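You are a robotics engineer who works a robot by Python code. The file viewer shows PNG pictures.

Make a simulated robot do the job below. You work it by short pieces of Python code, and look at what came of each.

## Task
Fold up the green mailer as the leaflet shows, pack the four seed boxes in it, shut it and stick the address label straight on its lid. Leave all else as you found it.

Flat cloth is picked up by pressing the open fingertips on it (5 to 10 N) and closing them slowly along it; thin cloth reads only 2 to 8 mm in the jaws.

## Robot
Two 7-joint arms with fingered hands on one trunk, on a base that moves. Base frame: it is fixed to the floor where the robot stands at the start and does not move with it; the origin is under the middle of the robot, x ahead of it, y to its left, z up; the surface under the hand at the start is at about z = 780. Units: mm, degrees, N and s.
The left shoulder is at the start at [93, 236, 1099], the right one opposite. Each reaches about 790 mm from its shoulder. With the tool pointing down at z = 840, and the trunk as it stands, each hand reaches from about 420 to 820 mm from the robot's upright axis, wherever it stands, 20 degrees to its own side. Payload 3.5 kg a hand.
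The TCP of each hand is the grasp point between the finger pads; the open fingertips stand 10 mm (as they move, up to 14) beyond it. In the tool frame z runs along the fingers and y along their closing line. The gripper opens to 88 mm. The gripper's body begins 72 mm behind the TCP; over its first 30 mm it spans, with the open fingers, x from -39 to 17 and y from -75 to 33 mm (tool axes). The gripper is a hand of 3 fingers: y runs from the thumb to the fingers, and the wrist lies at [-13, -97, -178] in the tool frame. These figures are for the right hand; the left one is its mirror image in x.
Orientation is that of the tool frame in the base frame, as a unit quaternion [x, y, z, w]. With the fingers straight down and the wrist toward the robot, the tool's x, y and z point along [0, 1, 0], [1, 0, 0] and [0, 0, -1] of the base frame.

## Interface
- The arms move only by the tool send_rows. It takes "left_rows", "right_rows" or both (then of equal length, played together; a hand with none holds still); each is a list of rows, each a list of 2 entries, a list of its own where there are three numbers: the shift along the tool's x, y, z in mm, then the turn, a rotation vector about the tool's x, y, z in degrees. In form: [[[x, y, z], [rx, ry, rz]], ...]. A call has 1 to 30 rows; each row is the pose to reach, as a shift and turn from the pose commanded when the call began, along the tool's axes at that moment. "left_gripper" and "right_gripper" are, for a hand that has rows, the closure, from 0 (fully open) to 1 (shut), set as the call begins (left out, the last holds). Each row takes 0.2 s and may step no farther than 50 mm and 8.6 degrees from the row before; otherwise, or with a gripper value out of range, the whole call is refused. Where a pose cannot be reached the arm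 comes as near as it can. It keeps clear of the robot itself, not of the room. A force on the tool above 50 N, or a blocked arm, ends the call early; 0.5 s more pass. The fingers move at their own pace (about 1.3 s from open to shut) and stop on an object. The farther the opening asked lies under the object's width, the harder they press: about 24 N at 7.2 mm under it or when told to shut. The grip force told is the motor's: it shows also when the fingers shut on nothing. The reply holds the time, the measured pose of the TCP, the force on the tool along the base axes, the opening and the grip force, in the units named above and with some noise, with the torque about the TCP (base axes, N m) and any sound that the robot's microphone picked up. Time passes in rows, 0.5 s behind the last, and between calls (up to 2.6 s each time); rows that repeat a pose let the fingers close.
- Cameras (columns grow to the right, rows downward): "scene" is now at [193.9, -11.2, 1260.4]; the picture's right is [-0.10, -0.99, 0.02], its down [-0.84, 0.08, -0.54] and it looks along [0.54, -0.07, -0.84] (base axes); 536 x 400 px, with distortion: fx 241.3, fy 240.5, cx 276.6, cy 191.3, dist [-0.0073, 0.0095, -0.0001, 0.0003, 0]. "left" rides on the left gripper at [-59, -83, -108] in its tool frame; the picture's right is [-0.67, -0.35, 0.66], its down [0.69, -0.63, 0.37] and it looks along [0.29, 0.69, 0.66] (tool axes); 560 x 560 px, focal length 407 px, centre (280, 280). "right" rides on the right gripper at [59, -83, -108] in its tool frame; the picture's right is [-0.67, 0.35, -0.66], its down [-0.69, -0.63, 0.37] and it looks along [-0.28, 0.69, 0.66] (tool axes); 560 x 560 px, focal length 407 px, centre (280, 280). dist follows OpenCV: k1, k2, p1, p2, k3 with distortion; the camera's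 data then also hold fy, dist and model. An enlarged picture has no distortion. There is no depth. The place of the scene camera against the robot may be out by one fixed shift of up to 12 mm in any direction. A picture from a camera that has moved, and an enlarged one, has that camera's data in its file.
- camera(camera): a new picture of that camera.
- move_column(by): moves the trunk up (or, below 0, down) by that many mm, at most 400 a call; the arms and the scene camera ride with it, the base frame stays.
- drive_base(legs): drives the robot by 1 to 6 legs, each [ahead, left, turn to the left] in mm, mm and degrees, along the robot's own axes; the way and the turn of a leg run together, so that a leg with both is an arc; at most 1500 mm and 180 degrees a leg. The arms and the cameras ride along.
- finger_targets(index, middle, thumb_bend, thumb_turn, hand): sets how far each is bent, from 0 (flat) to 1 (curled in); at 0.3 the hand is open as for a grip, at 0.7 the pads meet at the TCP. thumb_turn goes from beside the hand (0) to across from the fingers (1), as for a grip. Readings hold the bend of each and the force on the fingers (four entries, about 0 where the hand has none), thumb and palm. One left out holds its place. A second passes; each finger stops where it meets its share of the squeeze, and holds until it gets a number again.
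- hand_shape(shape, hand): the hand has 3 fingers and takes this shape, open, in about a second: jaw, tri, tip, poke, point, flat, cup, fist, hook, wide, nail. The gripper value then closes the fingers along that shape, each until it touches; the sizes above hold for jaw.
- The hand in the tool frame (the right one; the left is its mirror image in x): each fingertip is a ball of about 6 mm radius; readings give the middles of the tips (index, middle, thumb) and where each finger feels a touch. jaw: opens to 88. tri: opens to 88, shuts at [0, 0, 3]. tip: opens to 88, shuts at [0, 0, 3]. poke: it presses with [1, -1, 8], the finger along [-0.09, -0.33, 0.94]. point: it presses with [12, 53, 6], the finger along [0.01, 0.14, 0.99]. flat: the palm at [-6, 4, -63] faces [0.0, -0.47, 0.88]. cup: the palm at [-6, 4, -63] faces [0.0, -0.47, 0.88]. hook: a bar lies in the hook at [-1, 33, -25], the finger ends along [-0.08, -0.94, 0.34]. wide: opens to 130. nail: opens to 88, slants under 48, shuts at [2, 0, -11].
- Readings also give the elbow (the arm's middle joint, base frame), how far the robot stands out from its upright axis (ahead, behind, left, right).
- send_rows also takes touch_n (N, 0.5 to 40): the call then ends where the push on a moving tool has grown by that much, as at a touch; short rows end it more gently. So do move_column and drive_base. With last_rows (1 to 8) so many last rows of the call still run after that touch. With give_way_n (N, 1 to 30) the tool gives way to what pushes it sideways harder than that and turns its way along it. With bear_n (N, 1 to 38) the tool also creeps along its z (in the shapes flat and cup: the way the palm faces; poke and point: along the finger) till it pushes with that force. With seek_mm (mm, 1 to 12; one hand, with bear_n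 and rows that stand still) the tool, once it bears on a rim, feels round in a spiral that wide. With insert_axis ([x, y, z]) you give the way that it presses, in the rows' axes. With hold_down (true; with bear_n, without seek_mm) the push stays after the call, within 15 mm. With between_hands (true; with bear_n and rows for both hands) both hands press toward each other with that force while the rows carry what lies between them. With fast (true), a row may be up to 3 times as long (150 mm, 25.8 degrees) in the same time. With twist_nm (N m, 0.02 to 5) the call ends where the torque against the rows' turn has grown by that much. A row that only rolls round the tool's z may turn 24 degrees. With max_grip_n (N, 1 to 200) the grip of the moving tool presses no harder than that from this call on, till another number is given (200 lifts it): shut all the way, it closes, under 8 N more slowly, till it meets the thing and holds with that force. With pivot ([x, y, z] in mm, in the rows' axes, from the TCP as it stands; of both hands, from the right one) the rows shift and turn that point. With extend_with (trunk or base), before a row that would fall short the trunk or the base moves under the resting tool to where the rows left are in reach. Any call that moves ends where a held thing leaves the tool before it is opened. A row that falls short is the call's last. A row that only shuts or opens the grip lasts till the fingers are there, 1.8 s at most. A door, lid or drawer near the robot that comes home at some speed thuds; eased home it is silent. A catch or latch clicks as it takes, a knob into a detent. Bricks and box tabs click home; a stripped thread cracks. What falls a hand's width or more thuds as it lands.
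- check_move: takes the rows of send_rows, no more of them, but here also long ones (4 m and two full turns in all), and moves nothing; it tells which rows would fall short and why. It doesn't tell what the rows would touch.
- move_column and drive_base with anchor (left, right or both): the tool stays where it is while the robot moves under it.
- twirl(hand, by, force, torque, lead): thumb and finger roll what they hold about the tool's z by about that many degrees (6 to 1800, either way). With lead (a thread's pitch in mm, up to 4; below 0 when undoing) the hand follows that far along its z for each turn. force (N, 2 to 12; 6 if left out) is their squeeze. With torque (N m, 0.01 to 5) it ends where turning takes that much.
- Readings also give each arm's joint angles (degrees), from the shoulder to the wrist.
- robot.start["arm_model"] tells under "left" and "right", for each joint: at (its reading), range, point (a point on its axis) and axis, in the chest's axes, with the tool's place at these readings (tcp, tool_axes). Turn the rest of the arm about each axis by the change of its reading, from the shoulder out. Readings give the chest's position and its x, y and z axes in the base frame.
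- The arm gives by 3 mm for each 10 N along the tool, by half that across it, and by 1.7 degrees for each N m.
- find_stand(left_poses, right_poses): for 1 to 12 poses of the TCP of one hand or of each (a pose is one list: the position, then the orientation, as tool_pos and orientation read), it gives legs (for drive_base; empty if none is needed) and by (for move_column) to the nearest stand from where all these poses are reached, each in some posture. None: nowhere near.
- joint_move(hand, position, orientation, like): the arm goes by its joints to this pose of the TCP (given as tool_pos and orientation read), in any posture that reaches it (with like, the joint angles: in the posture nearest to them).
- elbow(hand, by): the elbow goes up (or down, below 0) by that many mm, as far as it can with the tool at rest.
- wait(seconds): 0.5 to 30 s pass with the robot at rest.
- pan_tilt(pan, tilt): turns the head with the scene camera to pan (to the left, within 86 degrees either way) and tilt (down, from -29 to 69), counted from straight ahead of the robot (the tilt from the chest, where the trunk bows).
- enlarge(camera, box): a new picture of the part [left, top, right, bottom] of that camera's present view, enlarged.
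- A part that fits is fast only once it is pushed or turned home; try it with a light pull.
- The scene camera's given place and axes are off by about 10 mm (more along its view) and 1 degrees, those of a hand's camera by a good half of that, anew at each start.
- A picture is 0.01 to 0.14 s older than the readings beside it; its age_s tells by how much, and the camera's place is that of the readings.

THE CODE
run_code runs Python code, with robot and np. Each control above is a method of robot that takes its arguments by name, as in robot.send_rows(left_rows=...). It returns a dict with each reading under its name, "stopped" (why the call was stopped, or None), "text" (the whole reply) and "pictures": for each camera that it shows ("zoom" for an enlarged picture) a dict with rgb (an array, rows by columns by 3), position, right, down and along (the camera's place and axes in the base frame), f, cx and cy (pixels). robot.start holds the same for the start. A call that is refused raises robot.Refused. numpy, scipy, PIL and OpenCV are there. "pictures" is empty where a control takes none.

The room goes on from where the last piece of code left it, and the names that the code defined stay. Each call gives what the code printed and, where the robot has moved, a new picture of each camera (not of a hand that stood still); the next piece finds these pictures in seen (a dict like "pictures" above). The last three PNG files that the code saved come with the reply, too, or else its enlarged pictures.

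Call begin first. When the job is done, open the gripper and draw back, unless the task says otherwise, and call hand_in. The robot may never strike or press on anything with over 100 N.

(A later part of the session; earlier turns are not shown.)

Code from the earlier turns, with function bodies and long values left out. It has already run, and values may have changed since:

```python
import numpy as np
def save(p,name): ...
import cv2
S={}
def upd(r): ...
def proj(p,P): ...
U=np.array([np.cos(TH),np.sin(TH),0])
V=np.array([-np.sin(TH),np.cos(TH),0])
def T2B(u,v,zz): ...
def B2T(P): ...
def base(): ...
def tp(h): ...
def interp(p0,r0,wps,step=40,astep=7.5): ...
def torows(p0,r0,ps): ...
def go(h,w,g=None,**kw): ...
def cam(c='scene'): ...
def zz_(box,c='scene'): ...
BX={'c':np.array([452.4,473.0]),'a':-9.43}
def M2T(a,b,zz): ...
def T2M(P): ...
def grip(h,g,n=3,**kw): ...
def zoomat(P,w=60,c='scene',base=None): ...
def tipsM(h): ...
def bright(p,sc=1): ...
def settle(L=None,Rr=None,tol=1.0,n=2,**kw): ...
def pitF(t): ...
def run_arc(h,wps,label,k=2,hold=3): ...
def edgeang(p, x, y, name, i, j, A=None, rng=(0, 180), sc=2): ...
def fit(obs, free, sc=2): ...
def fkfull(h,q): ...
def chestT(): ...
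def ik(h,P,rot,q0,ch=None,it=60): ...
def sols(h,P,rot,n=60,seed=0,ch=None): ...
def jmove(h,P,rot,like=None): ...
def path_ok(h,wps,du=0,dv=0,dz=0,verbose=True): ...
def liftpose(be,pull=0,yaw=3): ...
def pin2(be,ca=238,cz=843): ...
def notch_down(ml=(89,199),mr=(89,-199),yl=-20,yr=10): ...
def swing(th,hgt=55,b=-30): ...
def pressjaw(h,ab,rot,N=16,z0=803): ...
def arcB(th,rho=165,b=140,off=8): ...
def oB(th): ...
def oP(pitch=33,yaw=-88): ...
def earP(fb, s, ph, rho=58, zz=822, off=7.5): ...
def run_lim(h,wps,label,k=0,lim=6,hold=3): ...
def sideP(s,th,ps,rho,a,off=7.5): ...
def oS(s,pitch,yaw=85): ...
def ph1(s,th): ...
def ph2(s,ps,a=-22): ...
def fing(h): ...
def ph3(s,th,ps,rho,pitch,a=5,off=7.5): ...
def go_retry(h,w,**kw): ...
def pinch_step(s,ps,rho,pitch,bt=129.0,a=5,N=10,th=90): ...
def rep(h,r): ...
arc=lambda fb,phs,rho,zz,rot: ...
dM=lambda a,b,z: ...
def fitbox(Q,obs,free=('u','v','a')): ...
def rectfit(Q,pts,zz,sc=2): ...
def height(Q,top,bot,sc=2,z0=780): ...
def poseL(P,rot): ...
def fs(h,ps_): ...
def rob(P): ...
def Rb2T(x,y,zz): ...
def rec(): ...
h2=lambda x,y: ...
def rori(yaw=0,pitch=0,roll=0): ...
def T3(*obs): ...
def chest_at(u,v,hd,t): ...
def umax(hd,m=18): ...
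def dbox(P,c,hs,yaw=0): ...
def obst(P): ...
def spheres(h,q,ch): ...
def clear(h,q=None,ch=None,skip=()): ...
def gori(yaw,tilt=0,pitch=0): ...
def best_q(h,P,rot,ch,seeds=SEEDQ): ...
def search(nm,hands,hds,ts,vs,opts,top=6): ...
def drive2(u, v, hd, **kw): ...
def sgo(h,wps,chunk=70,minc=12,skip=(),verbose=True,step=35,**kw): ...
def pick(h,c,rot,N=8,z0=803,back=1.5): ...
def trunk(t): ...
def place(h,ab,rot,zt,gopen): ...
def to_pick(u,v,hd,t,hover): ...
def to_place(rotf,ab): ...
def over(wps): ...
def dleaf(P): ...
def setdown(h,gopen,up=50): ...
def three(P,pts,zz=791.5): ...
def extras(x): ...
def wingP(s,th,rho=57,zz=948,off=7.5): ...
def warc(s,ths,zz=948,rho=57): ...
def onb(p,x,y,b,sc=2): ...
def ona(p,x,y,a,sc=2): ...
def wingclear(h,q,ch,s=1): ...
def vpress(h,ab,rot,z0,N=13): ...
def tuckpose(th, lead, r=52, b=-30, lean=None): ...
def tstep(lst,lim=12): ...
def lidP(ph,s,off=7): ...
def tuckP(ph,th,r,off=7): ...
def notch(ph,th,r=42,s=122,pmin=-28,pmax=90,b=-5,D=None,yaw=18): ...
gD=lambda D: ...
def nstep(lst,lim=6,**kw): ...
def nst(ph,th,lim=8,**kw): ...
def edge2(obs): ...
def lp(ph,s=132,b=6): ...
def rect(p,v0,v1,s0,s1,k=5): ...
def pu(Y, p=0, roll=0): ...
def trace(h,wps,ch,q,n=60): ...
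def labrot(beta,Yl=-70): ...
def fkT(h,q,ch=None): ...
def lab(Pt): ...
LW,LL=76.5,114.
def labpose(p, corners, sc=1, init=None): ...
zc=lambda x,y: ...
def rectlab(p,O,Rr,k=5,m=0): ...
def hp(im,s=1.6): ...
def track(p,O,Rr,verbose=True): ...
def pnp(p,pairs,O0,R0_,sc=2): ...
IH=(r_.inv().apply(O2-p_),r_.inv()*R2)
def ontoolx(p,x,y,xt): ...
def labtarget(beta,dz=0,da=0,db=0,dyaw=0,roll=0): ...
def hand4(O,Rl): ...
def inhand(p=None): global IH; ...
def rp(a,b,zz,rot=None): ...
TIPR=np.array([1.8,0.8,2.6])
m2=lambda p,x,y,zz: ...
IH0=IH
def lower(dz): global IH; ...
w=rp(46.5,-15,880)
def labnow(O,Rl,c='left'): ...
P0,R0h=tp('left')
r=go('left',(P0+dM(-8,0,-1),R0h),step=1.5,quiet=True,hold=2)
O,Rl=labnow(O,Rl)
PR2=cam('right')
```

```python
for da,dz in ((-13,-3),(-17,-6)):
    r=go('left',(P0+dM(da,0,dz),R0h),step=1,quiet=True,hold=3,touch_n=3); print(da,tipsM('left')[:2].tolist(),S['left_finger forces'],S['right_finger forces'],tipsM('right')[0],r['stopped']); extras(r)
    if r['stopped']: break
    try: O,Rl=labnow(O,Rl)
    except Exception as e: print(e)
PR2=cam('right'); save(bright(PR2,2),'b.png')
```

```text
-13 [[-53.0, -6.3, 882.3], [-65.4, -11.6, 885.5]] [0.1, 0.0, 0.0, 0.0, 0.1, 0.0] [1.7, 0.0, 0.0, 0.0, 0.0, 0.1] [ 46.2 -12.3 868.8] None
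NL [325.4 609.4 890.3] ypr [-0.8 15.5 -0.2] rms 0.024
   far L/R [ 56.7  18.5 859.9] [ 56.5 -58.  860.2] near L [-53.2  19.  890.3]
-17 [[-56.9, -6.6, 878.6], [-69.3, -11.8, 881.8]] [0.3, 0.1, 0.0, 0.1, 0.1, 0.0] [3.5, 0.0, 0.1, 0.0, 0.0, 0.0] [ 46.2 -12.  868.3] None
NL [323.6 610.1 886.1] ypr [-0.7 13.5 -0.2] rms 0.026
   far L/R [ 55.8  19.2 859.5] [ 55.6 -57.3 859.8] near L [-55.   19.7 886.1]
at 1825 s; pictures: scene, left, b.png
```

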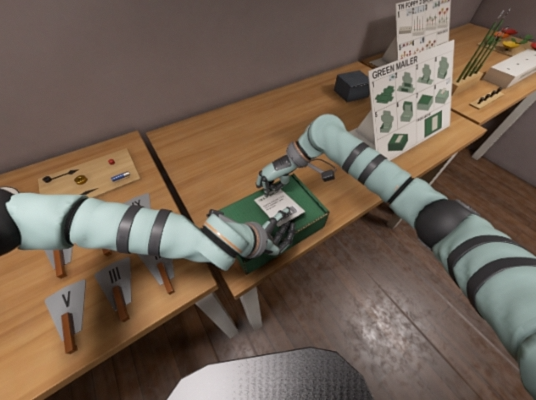

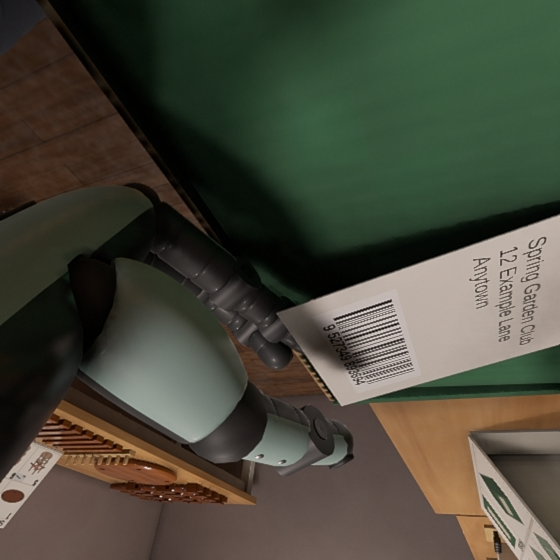

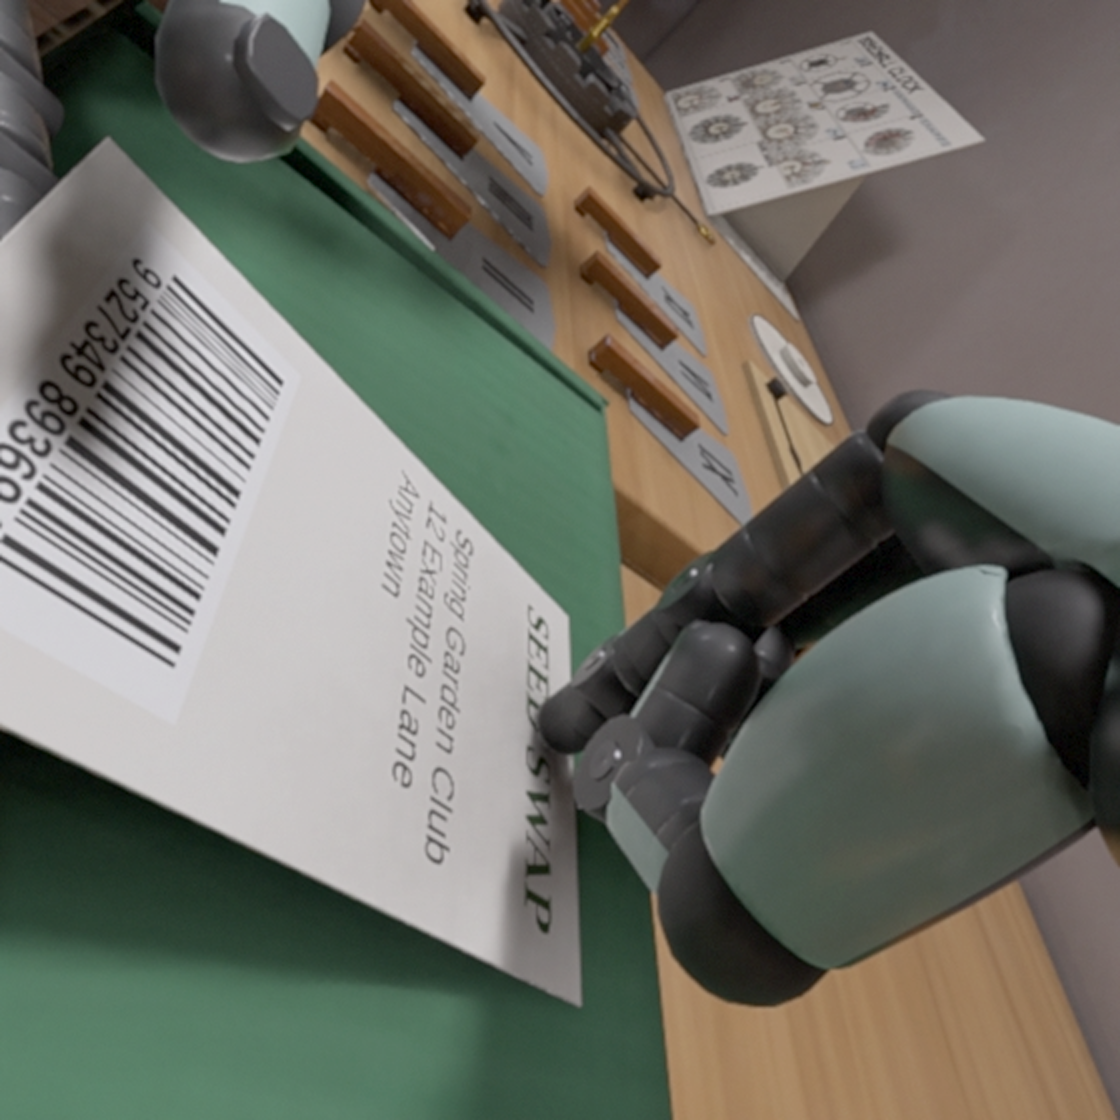

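```python
for da,dz in ((-19,-9),(-26,-9),(-45,-4)):
    r=go('left',(P0+dM(da,0,dz),R0h),step=0.7 if da>-30 else 3,quiet=True,hold=3,touch_n=2.5); print(da,tipsM('left')[:2].tolist(),S['left_finger forces'],S['right_finger forces'],tipsM('right')[0],r['stopped']); extras(r)
    if r['stopped']: break
ps=cam('scene'); ZC=zoomat(M2T(0,-20,860),55,base=ps); save(bright(ZC,2),'a.png')
PR2=cam('right'); save(bright(PR2,2),'b.png')
```

```text
-19 [[-57.9, -6.8, 876.6], [-70.3, -12.0, 879.8]] [0.2, 0.1, 0.0, 0.1, 0.1, 0.1] [2.4, 0.0, 0.0, 0.0, 0.0, 0.0] [ 46.  -13.7 868.4] None
-26 [[-63.8, -5.1, 876.2], [-76.2, -10.4, 879.4]] [0.1, 0.0, 0.0, 0.0, 0.0, 0.0] [3.2, 0.0, 0.0, 0.1, 0.0, 0.0] [ 45.9 -15.3 866. ] None
-45 [[-85.1, -7.4, 882.0], [-97.7, -12.5, 885.2]] [0.1, 0.0, 0.1, 0.1, 0.0, 0.0] [3.2, 0.1, 0.0, 0.0, 0.0, 0.0] [ 45.9 -15.3 866. ] None
at 1832 s; pictures: scene, left, a.png, b.png
```

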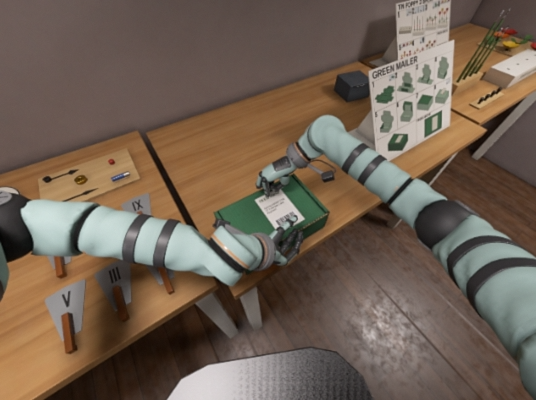

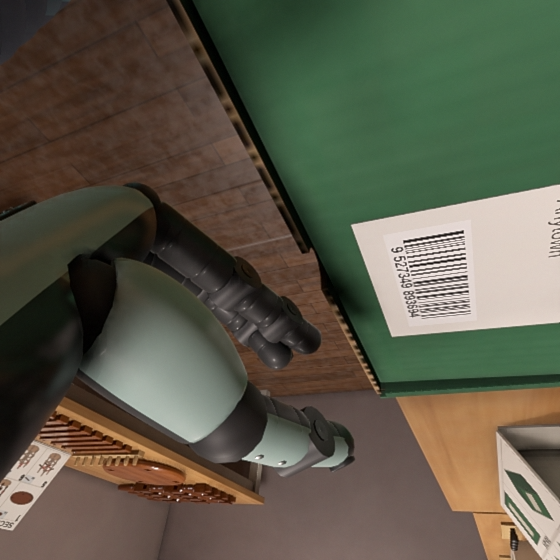

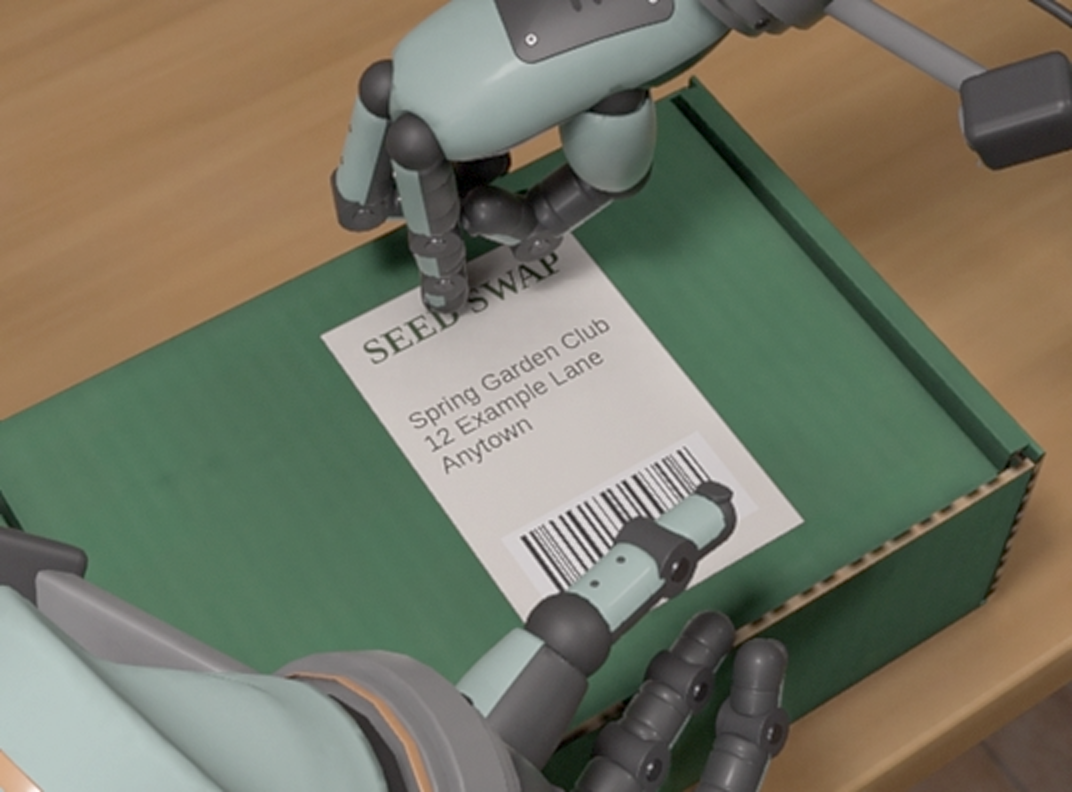

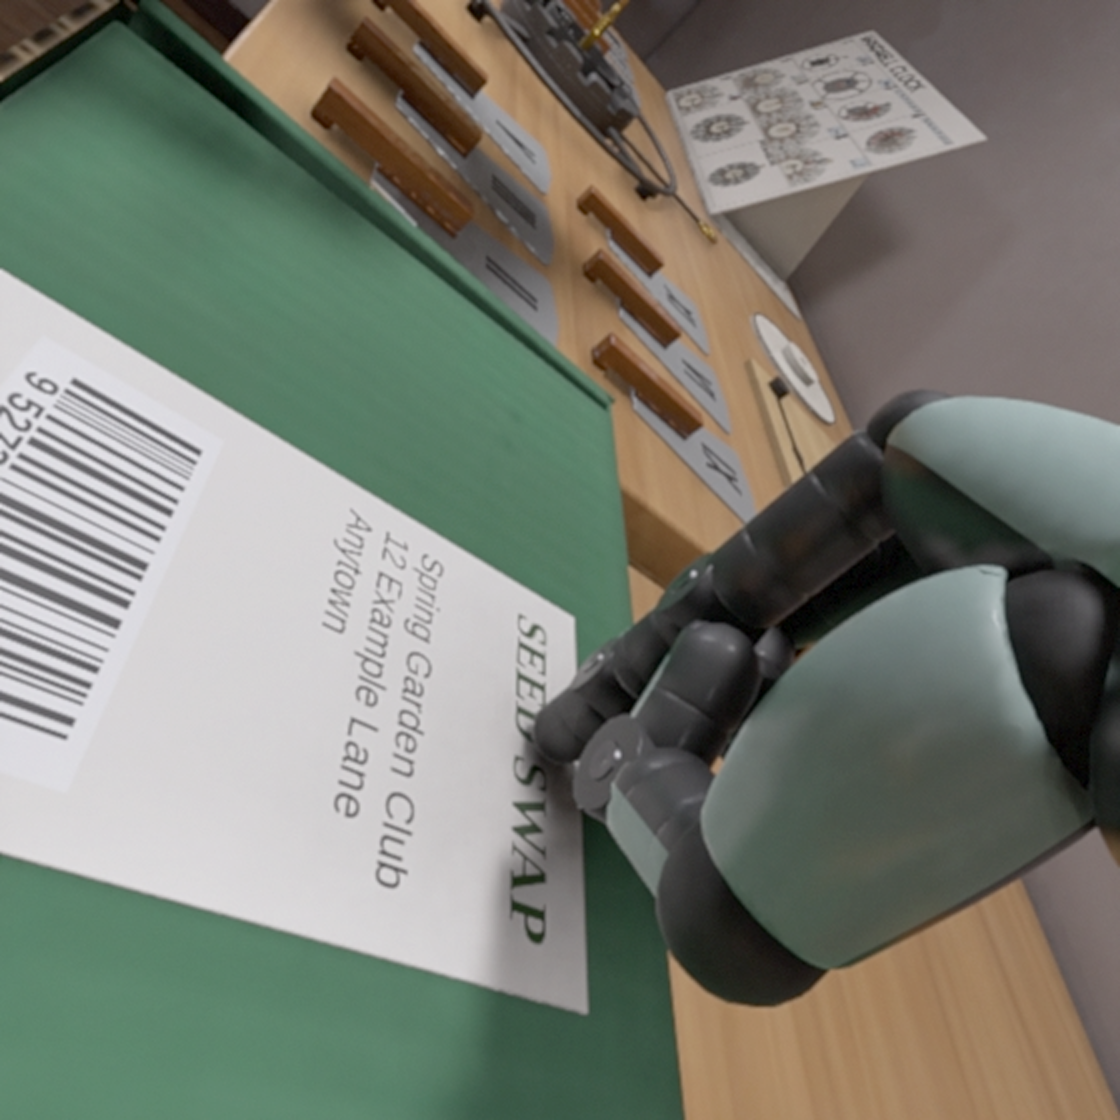

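```python
p,rr=tp('left')
ok=sgo('left',[(p+dM(-10,10,35),rr),(p+dM(10,110,95),rr)],chunk=70,minc=-100,step=20,touch_n=4,verbose=False)
r=upd(robot.send_rows(right_rows=[[[0,0,0],[0,0,0]]]*10,bear_n=7)); print(tipsM('right')[0],S['right_finger forces'],B2T(S['right_mean force']).round(1)); extras(r)
r=go('right',rp(40,-17,885),step=4,quiet=True); r=go('right',rp(30,-70,925),step=20,quiet=True)
ps=cam('scene'); ZC=zoomat(M2T(0,0,858),62,base=ps); save(bright(ZC,2),'a.png')
```

```text
[298. 694. 982.] [67.0, 56.0, -72.0, 144.0, 57.0, -63.0, -82.0] {'leaf': 596, 'disp': 872, 'wall': 503, 'table': 186, 'tray': 123} err 3.5
[ 45.9 -13.9 864.8] [6.5, 0.0, 0.0, 0.0, 0.1, 0.0] [-0.3 -0.5  6.4]
at 1847 s; pictures: scene, right, left, a.png
```

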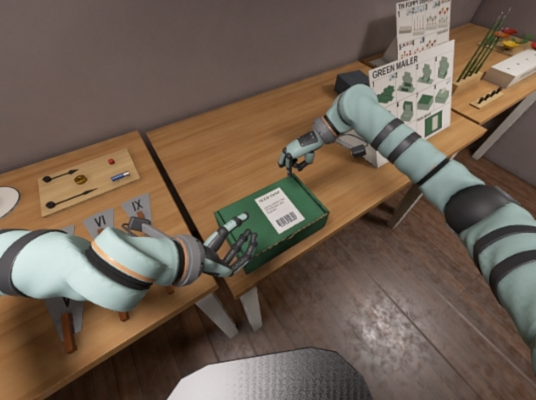

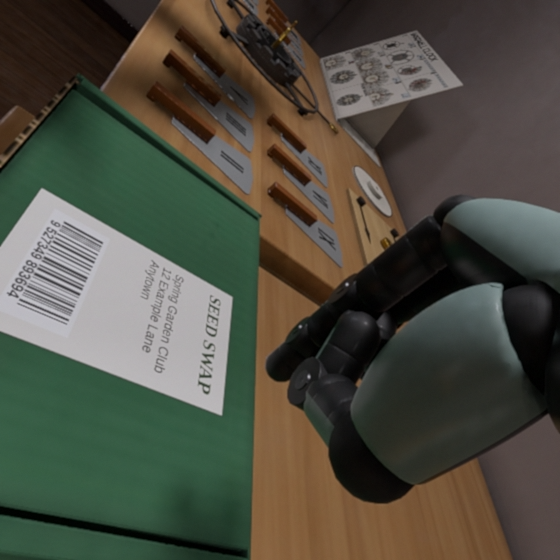

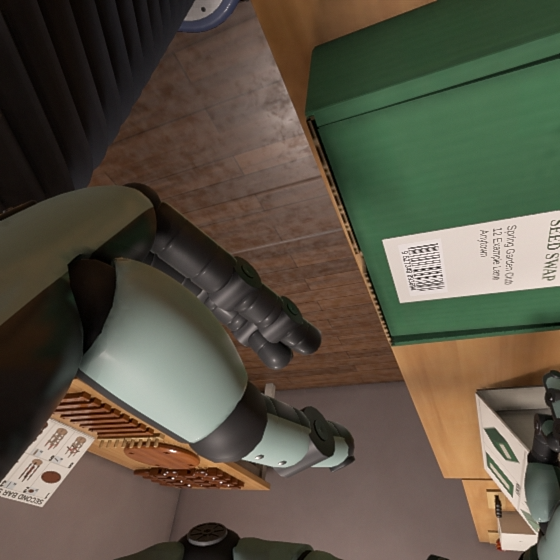

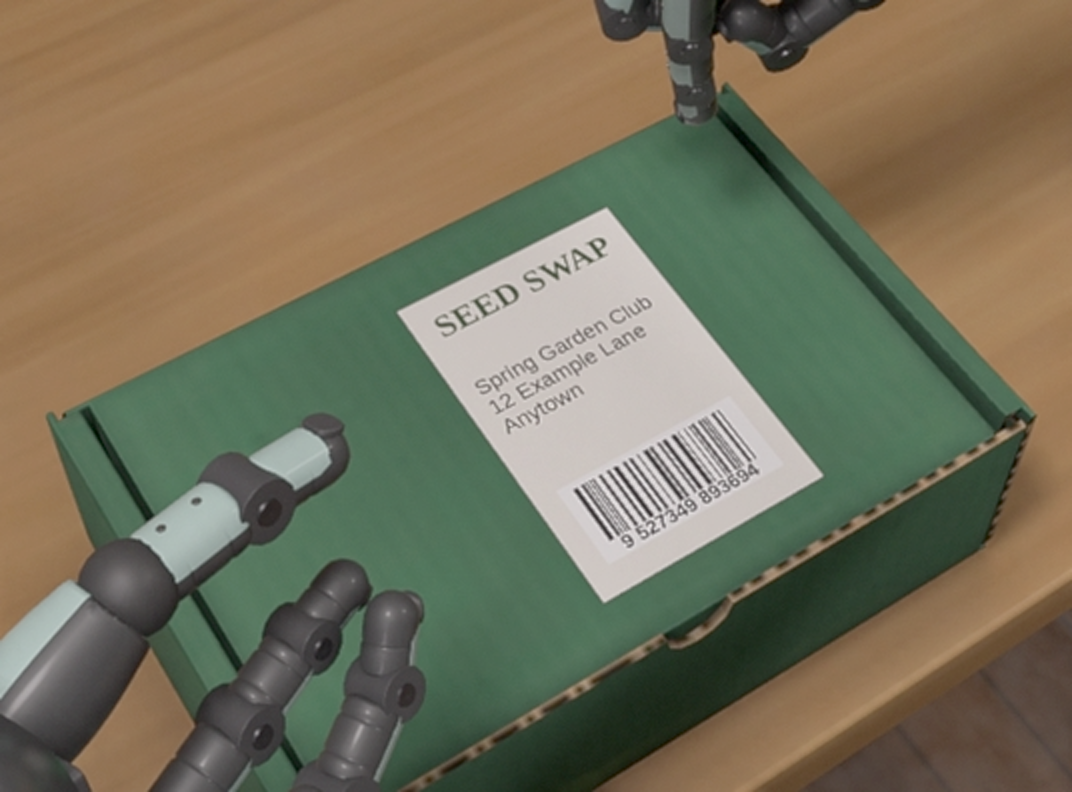

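```python
def dab(a,b,N=8):
    r=go('right',rp(a,b,876),step=20,quiet=True,touch_n=4) if False else go('right',rp(a,b,877),step=20,quiet=True)
    r=go('right',rp(a,b,869),step=4,quiet=True)
    r=upd(robot.send_rows(right_rows=[[[0,0,0],[0,0,0]]]*14,bear_n=N)); print((a,b),tipsM('right')[0],S['right_finger forces'][0],B2T(S['right_mean force']).round(1),r['stopped']); extras(r)
    p,rr=tp('right'); go('right',(p+[0,0,14],rr),step=5,quiet=True)
go('right',rp(0,-20,895),step=20,quiet=True)
for ab in ((0,-20),(-46,-20),(-46,8),(-46,-48),(0,-48),(46,-48),(46,8),(0,8)): dab(*ab)
r=go('right',rp(30,-90,930),step=20,quiet=True)
ps=cam('scene'); ZD=zoomat(M2T(0,0,858),62,base=ps); save(bright(ZD,2),'a.png')
```

```text
(0, -20) [-5.000e-01 -2.290e+01  8.637e+02] 7.5 [-1.4  0.4  6.8] None
(-46, -20) [-48.2 -20.8 862. ] 7.9 [-1.4  0.9  6.8] None
(-46, 8) [-47.    5.9 861.6] 8.4 [-0.   0.9  6.4] None
(-46, -48) [-46.3 -51.9 861.9] 7.1 [-0.9  0.6  5.8] None
(0, -48) [-7.000e-01 -4.940e+01  8.645e+02] 8.1 [0.1 0.4 7.1] None
(46, -48) [ 44.1 -50.8 864.7] 9.1 [0.4 0.2 6.4] None
(46, 8) [ 47.5   5.6 864.1] 7.4 [-0.9  0.2  6.5] None
(0, 8) [-8.000e-01  7.200e+00  8.624e+02] 6.2 [ 0.9 -0.   6.7] None
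at 1898 s; pictures: scene, right, a.png
```

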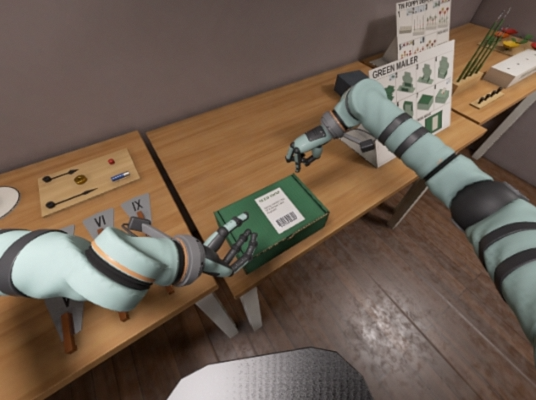

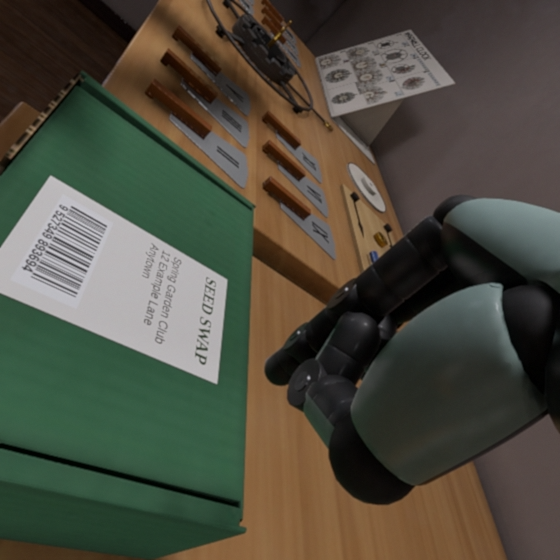

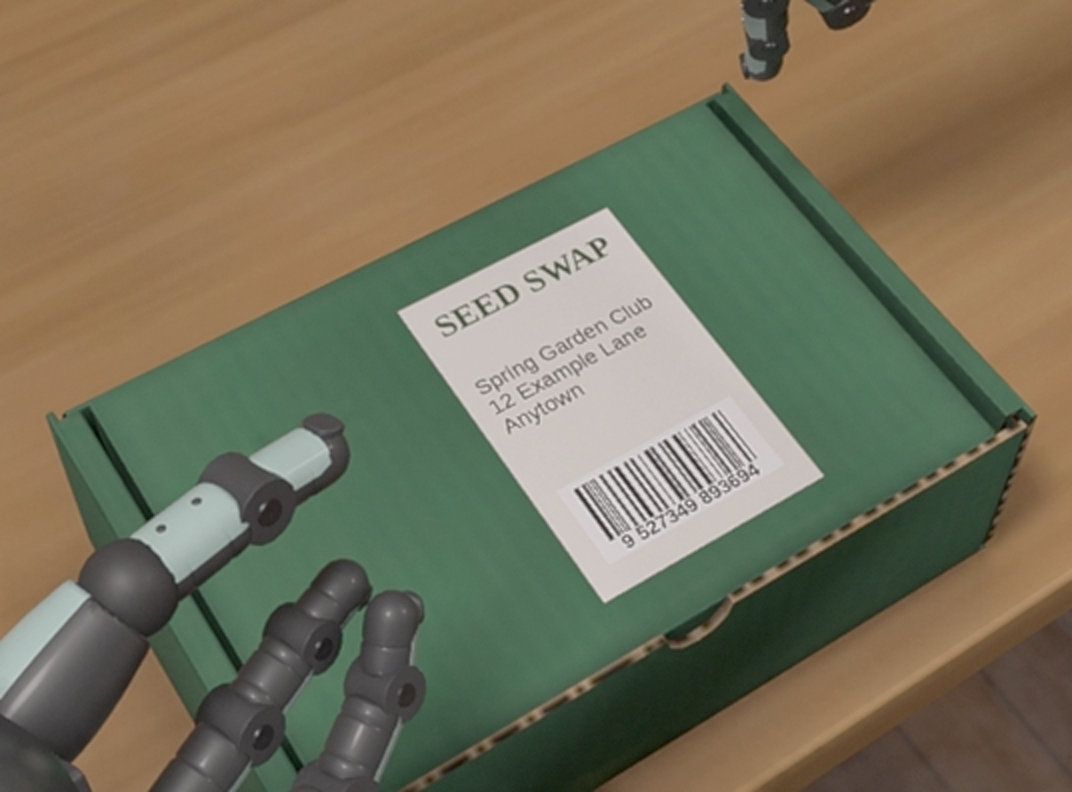

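```python
go('right',rp(0,-20,885),step=20,quiet=True); go('right',rp(0,-20,868),step=4,quiet=True)
r=upd(robot.send_rows(right_rows=[[[0,0,0],[0,0,0]]]*12,bear_n=3)); print(tipsM('right')[0],B2T(S['right_mean force']).round(1))
p,rr=tp('right'); tr=interp(p,rr,[(p+dM(6,0,0),rr)],1); rows=torows(p,rr,tr+[tr[-1]]*3)
r=upd(robot.send_rows(right_rows=rows,bear_n=3)); print(tipsM('right')[0],B2T(S['right_mean force']).round(1),S['right_finger forces']); extras(r)
p,rr=tp('right'); go('right',(p+[0,0,14],rr),step=4,quiet=True); r=go('right',rp(30,-90,930),step=20,quiet=True)
ps=cam('scene'); ZE=zoomat(M2T(0,0,858),62,base=ps)
def topview(p,k=4,zz=858):
    bs=np.arange(135,-135,-1/k); as_=np.arange(95,-95,-1/k); Bb,Aa=np.meshgrid(bs,as_); t=np.radians(BX['a'])
    Uu=BX['c'][0]+Aa*np.cos(t)-Bb*np.sin(t); Vv=BX['c'][1]+Aa*np.sin(t)+Bb*np.cos(t)
    W=Uu.reshape(-1,1)*U+Vv.reshape(-1,1)*V; W[:,2]=zz; q=proj(p,W).reshape(*Aa.shape,2).astype(np.float32)
    return cv2.remap(bright(p),q[...,0],q[...,1],cv2.INTER_CUBIC)
t1,t2=topview(ZD),topview(ZE)
g=lambda im:cv2.cvtColor(im,cv2.COLOR_RGB2GRAY).astype(np.float32)
for nm,(y0,y1,x0,x1) in {'label':(150,620,440,780),'box far-left':(30,200,10,200),'box near-right':(600,750,900,1070)}.items():
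    print(nm,np.round(np.array(cv2.phaseCorrelate(g(t1)[y0:y1,x0:x1],g(t2)[y0:y1,x0:x1],cv2.createHanningWindow((x1-x0,y1-y0),cv2.CV_32F))[0])/4,2),'mm')
save(t1,'a.png'); save(t2,'b.png')
```

```text
[  4.1 -23.7 864.8] [-0.5 -0.4  2.5]
[ 12.4 -23.5 864. ] [-0.4  0.5  2.6] [0.7, 0.1, 0.1, 0.0, 0.0, 0.1]
label [-0.05  0.  ] mm
box far-left [-0.05  0.04] mm
box near-right [ 0.11 -0.09] mm
at 1908 s; pictures: scene, a.png, b.png
```

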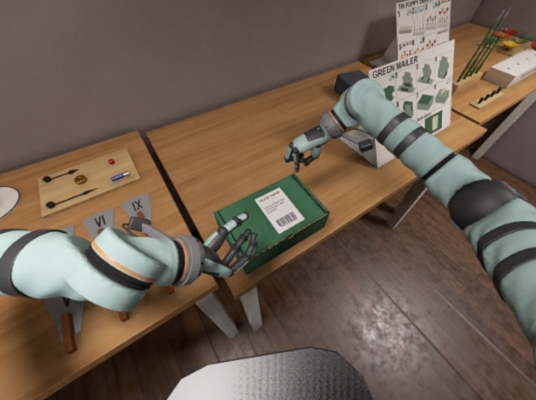

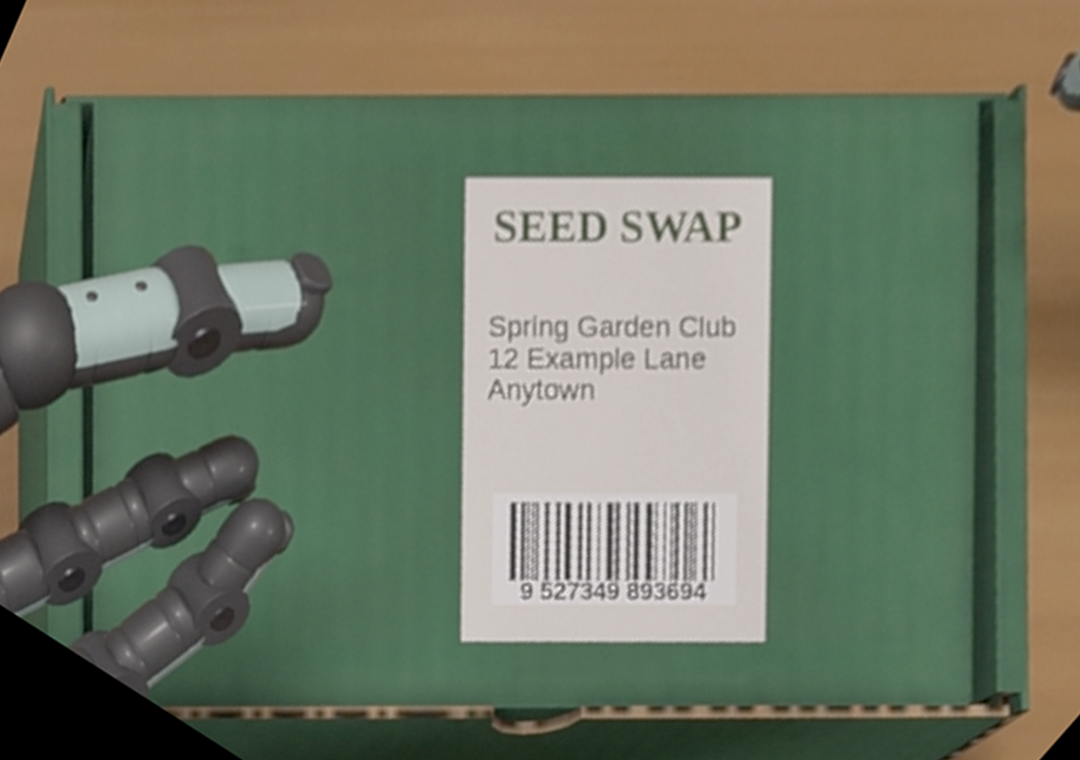

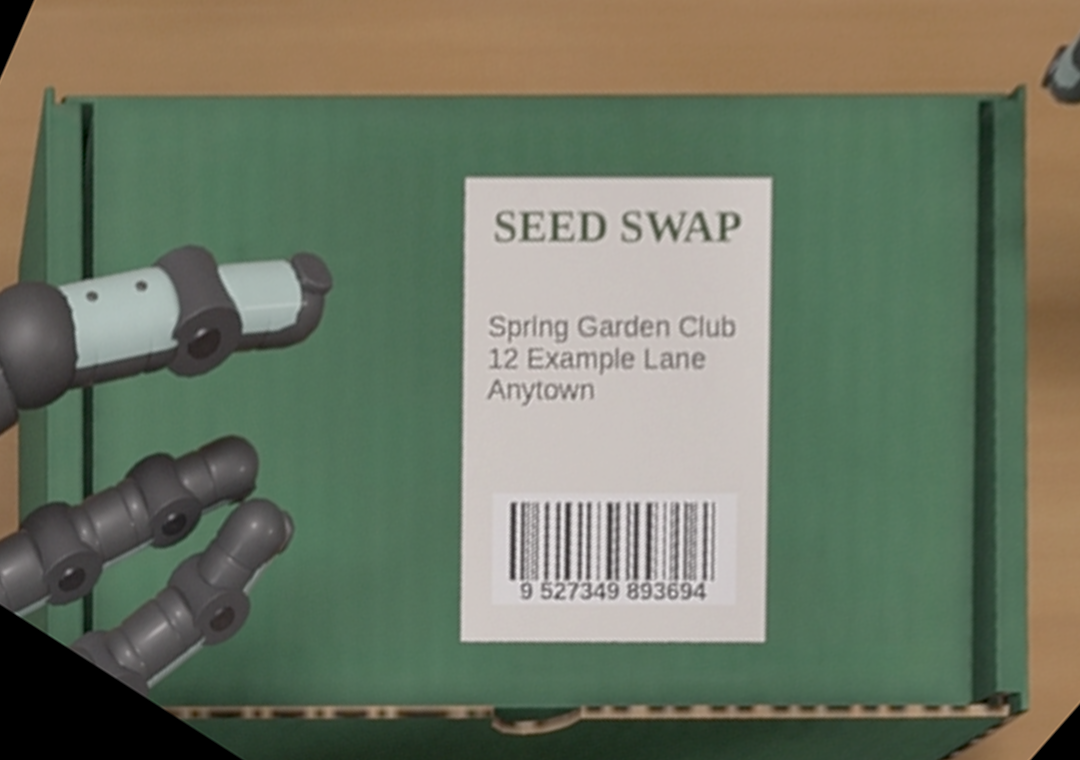

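```python
print(tipsM('left'))
go('right',rp(0,10,895),step=20,quiet=True); w=rp(0,32,875); go('right',w,step=10,quiet=True,touch_n=3); settle(Rr=w)
go('right',rp(0,32,866),step=3,quiet=True)
r=upd(robot.send_rows(right_rows=[[[0,0,0],[0,0,0]]]*10,bear_n=3)); print(tipsM('right')[0],B2T(S['right_mean force']).round(1))
for k in range(3):
    p,rr=tp('right'); tr=interp(p,rr,[(p+dM(0,-6.5,0),rr)],1); rows=torows(p,rr,tr+[tr[-1]]*2)
    r=upd(robot.send_rows(right_rows=rows,bear_n=3)); print(tipsM('right')[0],B2T(S['right_mean force']).round(1),S['right_finger forces'][0]); extras(r)
    if tipsM('right')[0][1]<14: break
p,rr=tp('right'); go('right',(p+[0,0,14],rr),step=4,quiet=True); r=go('right',rp(30,-90,930),step=20,quiet=True)
ps=cam('scene'); ZF=zoomat(M2T(0,0,858),62,base=ps); t3=topview(ZF)
for nm,(y0,y1,x0,x1) in {'label':(150,620,440,780),'box far-left':(30,200,10,200),'box near-right':(600,750,900,1070)}.items():
    print(nm,np.round(np.array(cv2.phaseCorrelate(g(t2)[y0:y1,x0:x1],g(t3)[y0:y1,x0:x1],cv2.createHanningWindow((x1-x0,y1-y0),cv2.CV_32F))[0])/4,2),'mm')
save(t3,'b.png')
```

```text
[[ -78.9  102.9  976.2]
 [ -91.4   97.6  979.4]
 [ -67.9   99.9 1013.4]]
[ -1.4  29.5 862.9] [-0.4 -0.4  2.4]
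[ -2.1  25.2 863.3] [-0.3  0.4  1.7] 4.3
[-8.000e-01  1.950e+01  8.636e+02] [-0.4  0.8  3.2] 3.9
[-7.000e-01  9.300e+00  8.646e+02] [-0.1 -0.1  2. ] 3.5
label [ 0.06 -0.04] mm
box far-left [-0.01 -0.13] mm
box near-right [-0.01  0.02] mm
at 1924 s; pictures: scene, b.png
```

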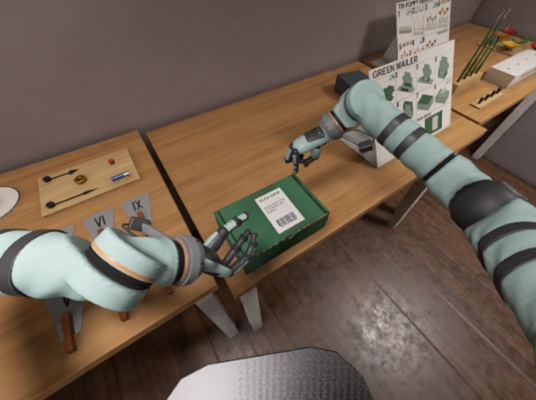

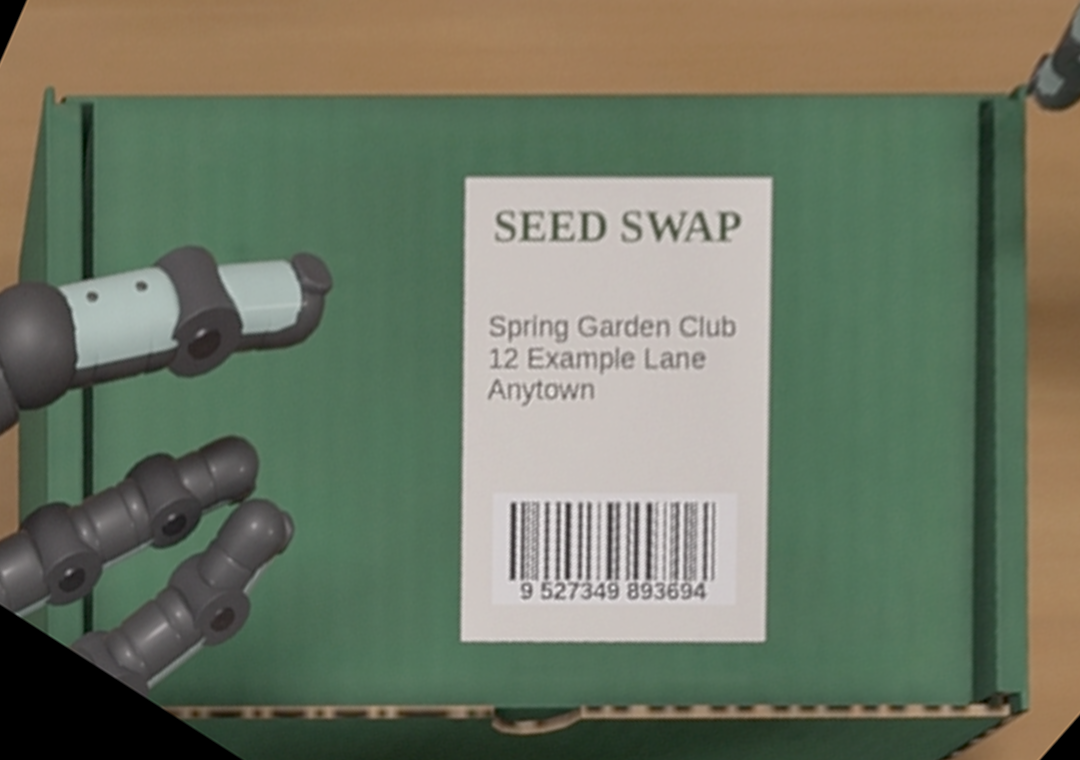

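```python
go('right',rp(49,10,890),step=20,quiet=True); go('right',rp(49,10,868),step=4,quiet=True)
r=upd(robot.send_rows(right_rows=[[[0,0,0],[0,0,0]]]*12,bear_n=7)); print(tipsM('right')[0],B2T(S['right_mean force']).round(1))
def rubto(a,b,N=7,st=5):
    p,rr=tp('right'); c=tipsM('right')[0]; d=dM(a-c[0],b-c[1],0.024*(a-c[0]))
    tr=interp(p,rr,[(p+d,rr)],st); rows=torows(p,rr,tr+[tr[-1]]*2)
    r=upd(robot.send_rows(right_rows=rows,bear_n=N)); print(tipsM('right')[0],B2T(S['right_mean force']).round(1),r['stopped']); extras(r); return r
for a_,b_ in ((-49,10),(-49,-5),(49,-5),(49,-20),(-49,-20),(-49,-35),(49,-35),(49,-50),(-49,-50)):
    r=rubto(a_,b_)
    if r['stopped']: break
p,rr=tp('right'); go('right',(p+[0,0,14],rr),step=4,quiet=True); r=go('right',rp(30,-130,940),step=20,quiet=True)
ps=cam('scene'); ZG=zoomat(M2T(0,0,858),62,base=ps); t4=topview(ZG)
for nm,(y0,y1,x0,x1) in {'label':(150,620,440,780),'box far-left':(30,200,10,200),'box near-right':(600,750,900,1070)}.items():
    print(nm,np.round(np.array(cv2.phaseCorrelate(g(t3)[y0:y1,x0:x1],g(t4)[y0:y1,x0:x1],cv2.createHanningWindow((x1-x0,y1-y0),cv2.CV_32F))[0])/4,2),'mm')
save(t4,'b.png')
```

```text
[ 50.3   7.5 864.6] [0.1 0.5 5.7]
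[-47.   12.6 861.4] [2.6 0.2 6.7] None
[-49.5  -5.8 861.3] [0.3 2.3 6. ] None
[ 49.   -3.1 863.7] [-2.5 -0.1  6.7] None
[ 51.1 -16.9 864. ] [-0.3  1.8  5.4] None
[-51.4 -26.  861.4] [2.1 1.  7. ] None
[-49.9 -35.4 862.1] [-0.2  1.9  5.3] None
[ 48.5 -36.5 865.3] [-2.2 -0.2  6.1] None
[ 51.7 -42.  865.3] [-0.6  1.8  5.9] None
[-51.6 -58.4 860.2] [ 2.2 -0.2  7.2] None
label [0.17 0.11] mm
box far-left [0.05 0.03] mm
box near-right [0.03 0.14] mm
at 1964 s; pictures: scene, right, b.png
```

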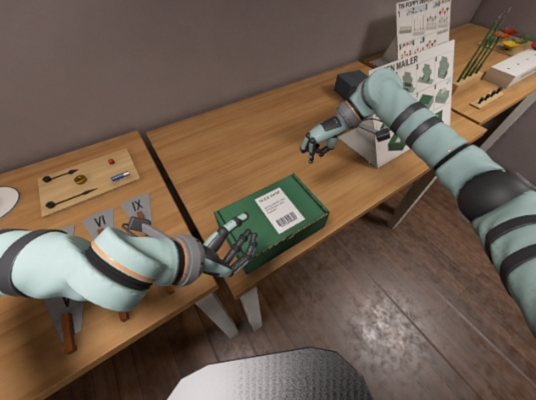

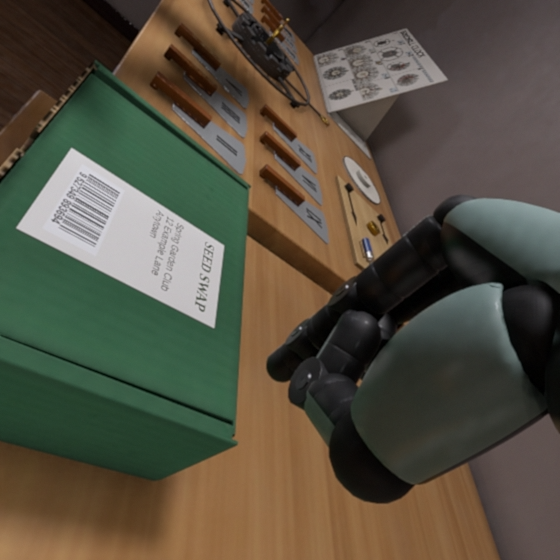

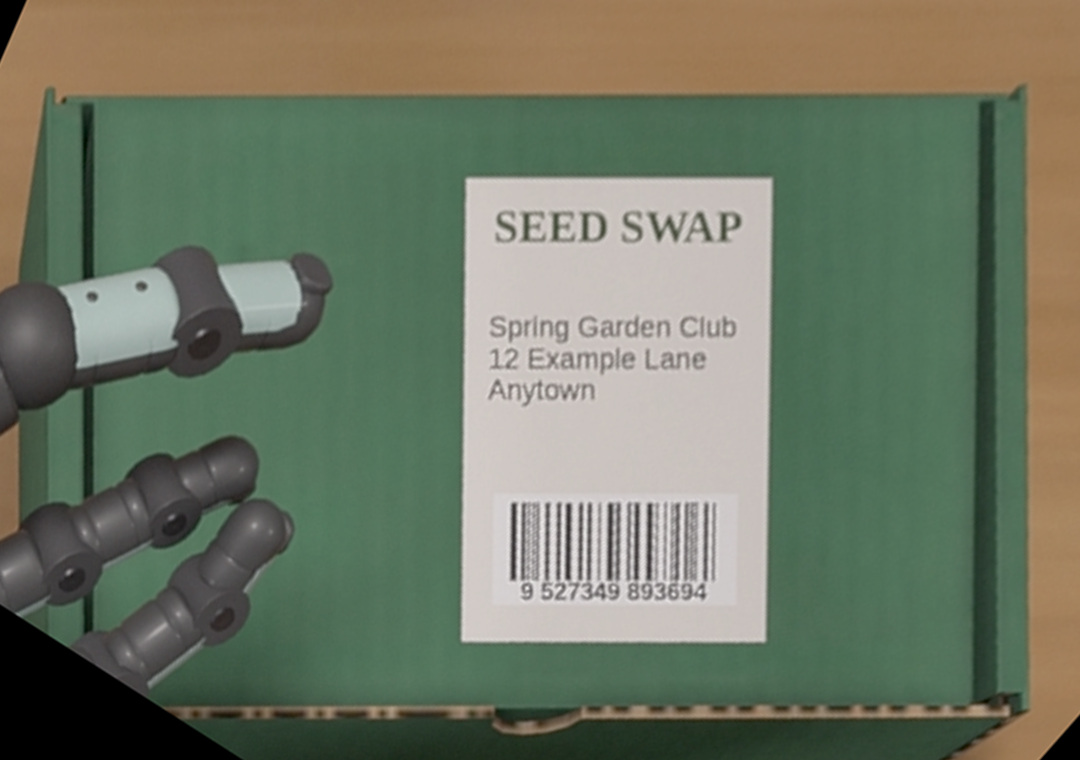

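```python
r=go('right',rp(0,-150,990),step=20,quiet=True)
upd(robot.hand_shape(shape='jaw',hand='right')); grip('right',0.0,3,max_grip_n=200)
trunk(-330); grip('left',0.0,5,max_grip_n=200)
r=upd(robot.drive_base(legs=[[-130,0,0]])); print(r['stopped'],base())
r=upd(robot.wait(seconds=10))
for h in ('left','right'): print(h,T2M(tp(h)[0]).round(),S[h+'_finger_gap'],S[h+'_finger forces'])
upd(robot.pan_tilt(pan=-8,tilt=42)); ps=cam('scene'); ZH=zoomat(M2T(0,0,840),52,base=ps)
save(bright(ps,2),'a.png'); save(bright(ZH,2),'b.png')
print('dispenser/leaflet px',proj(ps,np.array([T2B(370,178,783),T2B(370,-250,783),T2B(523,178,1041),T2B(523,-250,1041)])).round()*2)
```

```text
trunk None [-330.0, 124.0] [ 298.  692. 1066.] [ 380.  438. 1076.]
None (array([-143.24347068,  905.11775372]), np.float64(-25.9))
left [-199.  158. 1068.] 82.7 [0.0, 0.0, 0.0, 0.0, 0.1, 0.0]
right [-115.  -96. 1077.] 81.7 [0.1, 0.0, 0.0, 0.0, 0.0, 0.0]
dispenser/leaflet px [[706. 372.]
 [830. 306.]
 [678. 224.]
 [818. 176.]]
at 1988 s; pictures: scene, right, left, a.png, b.png
```

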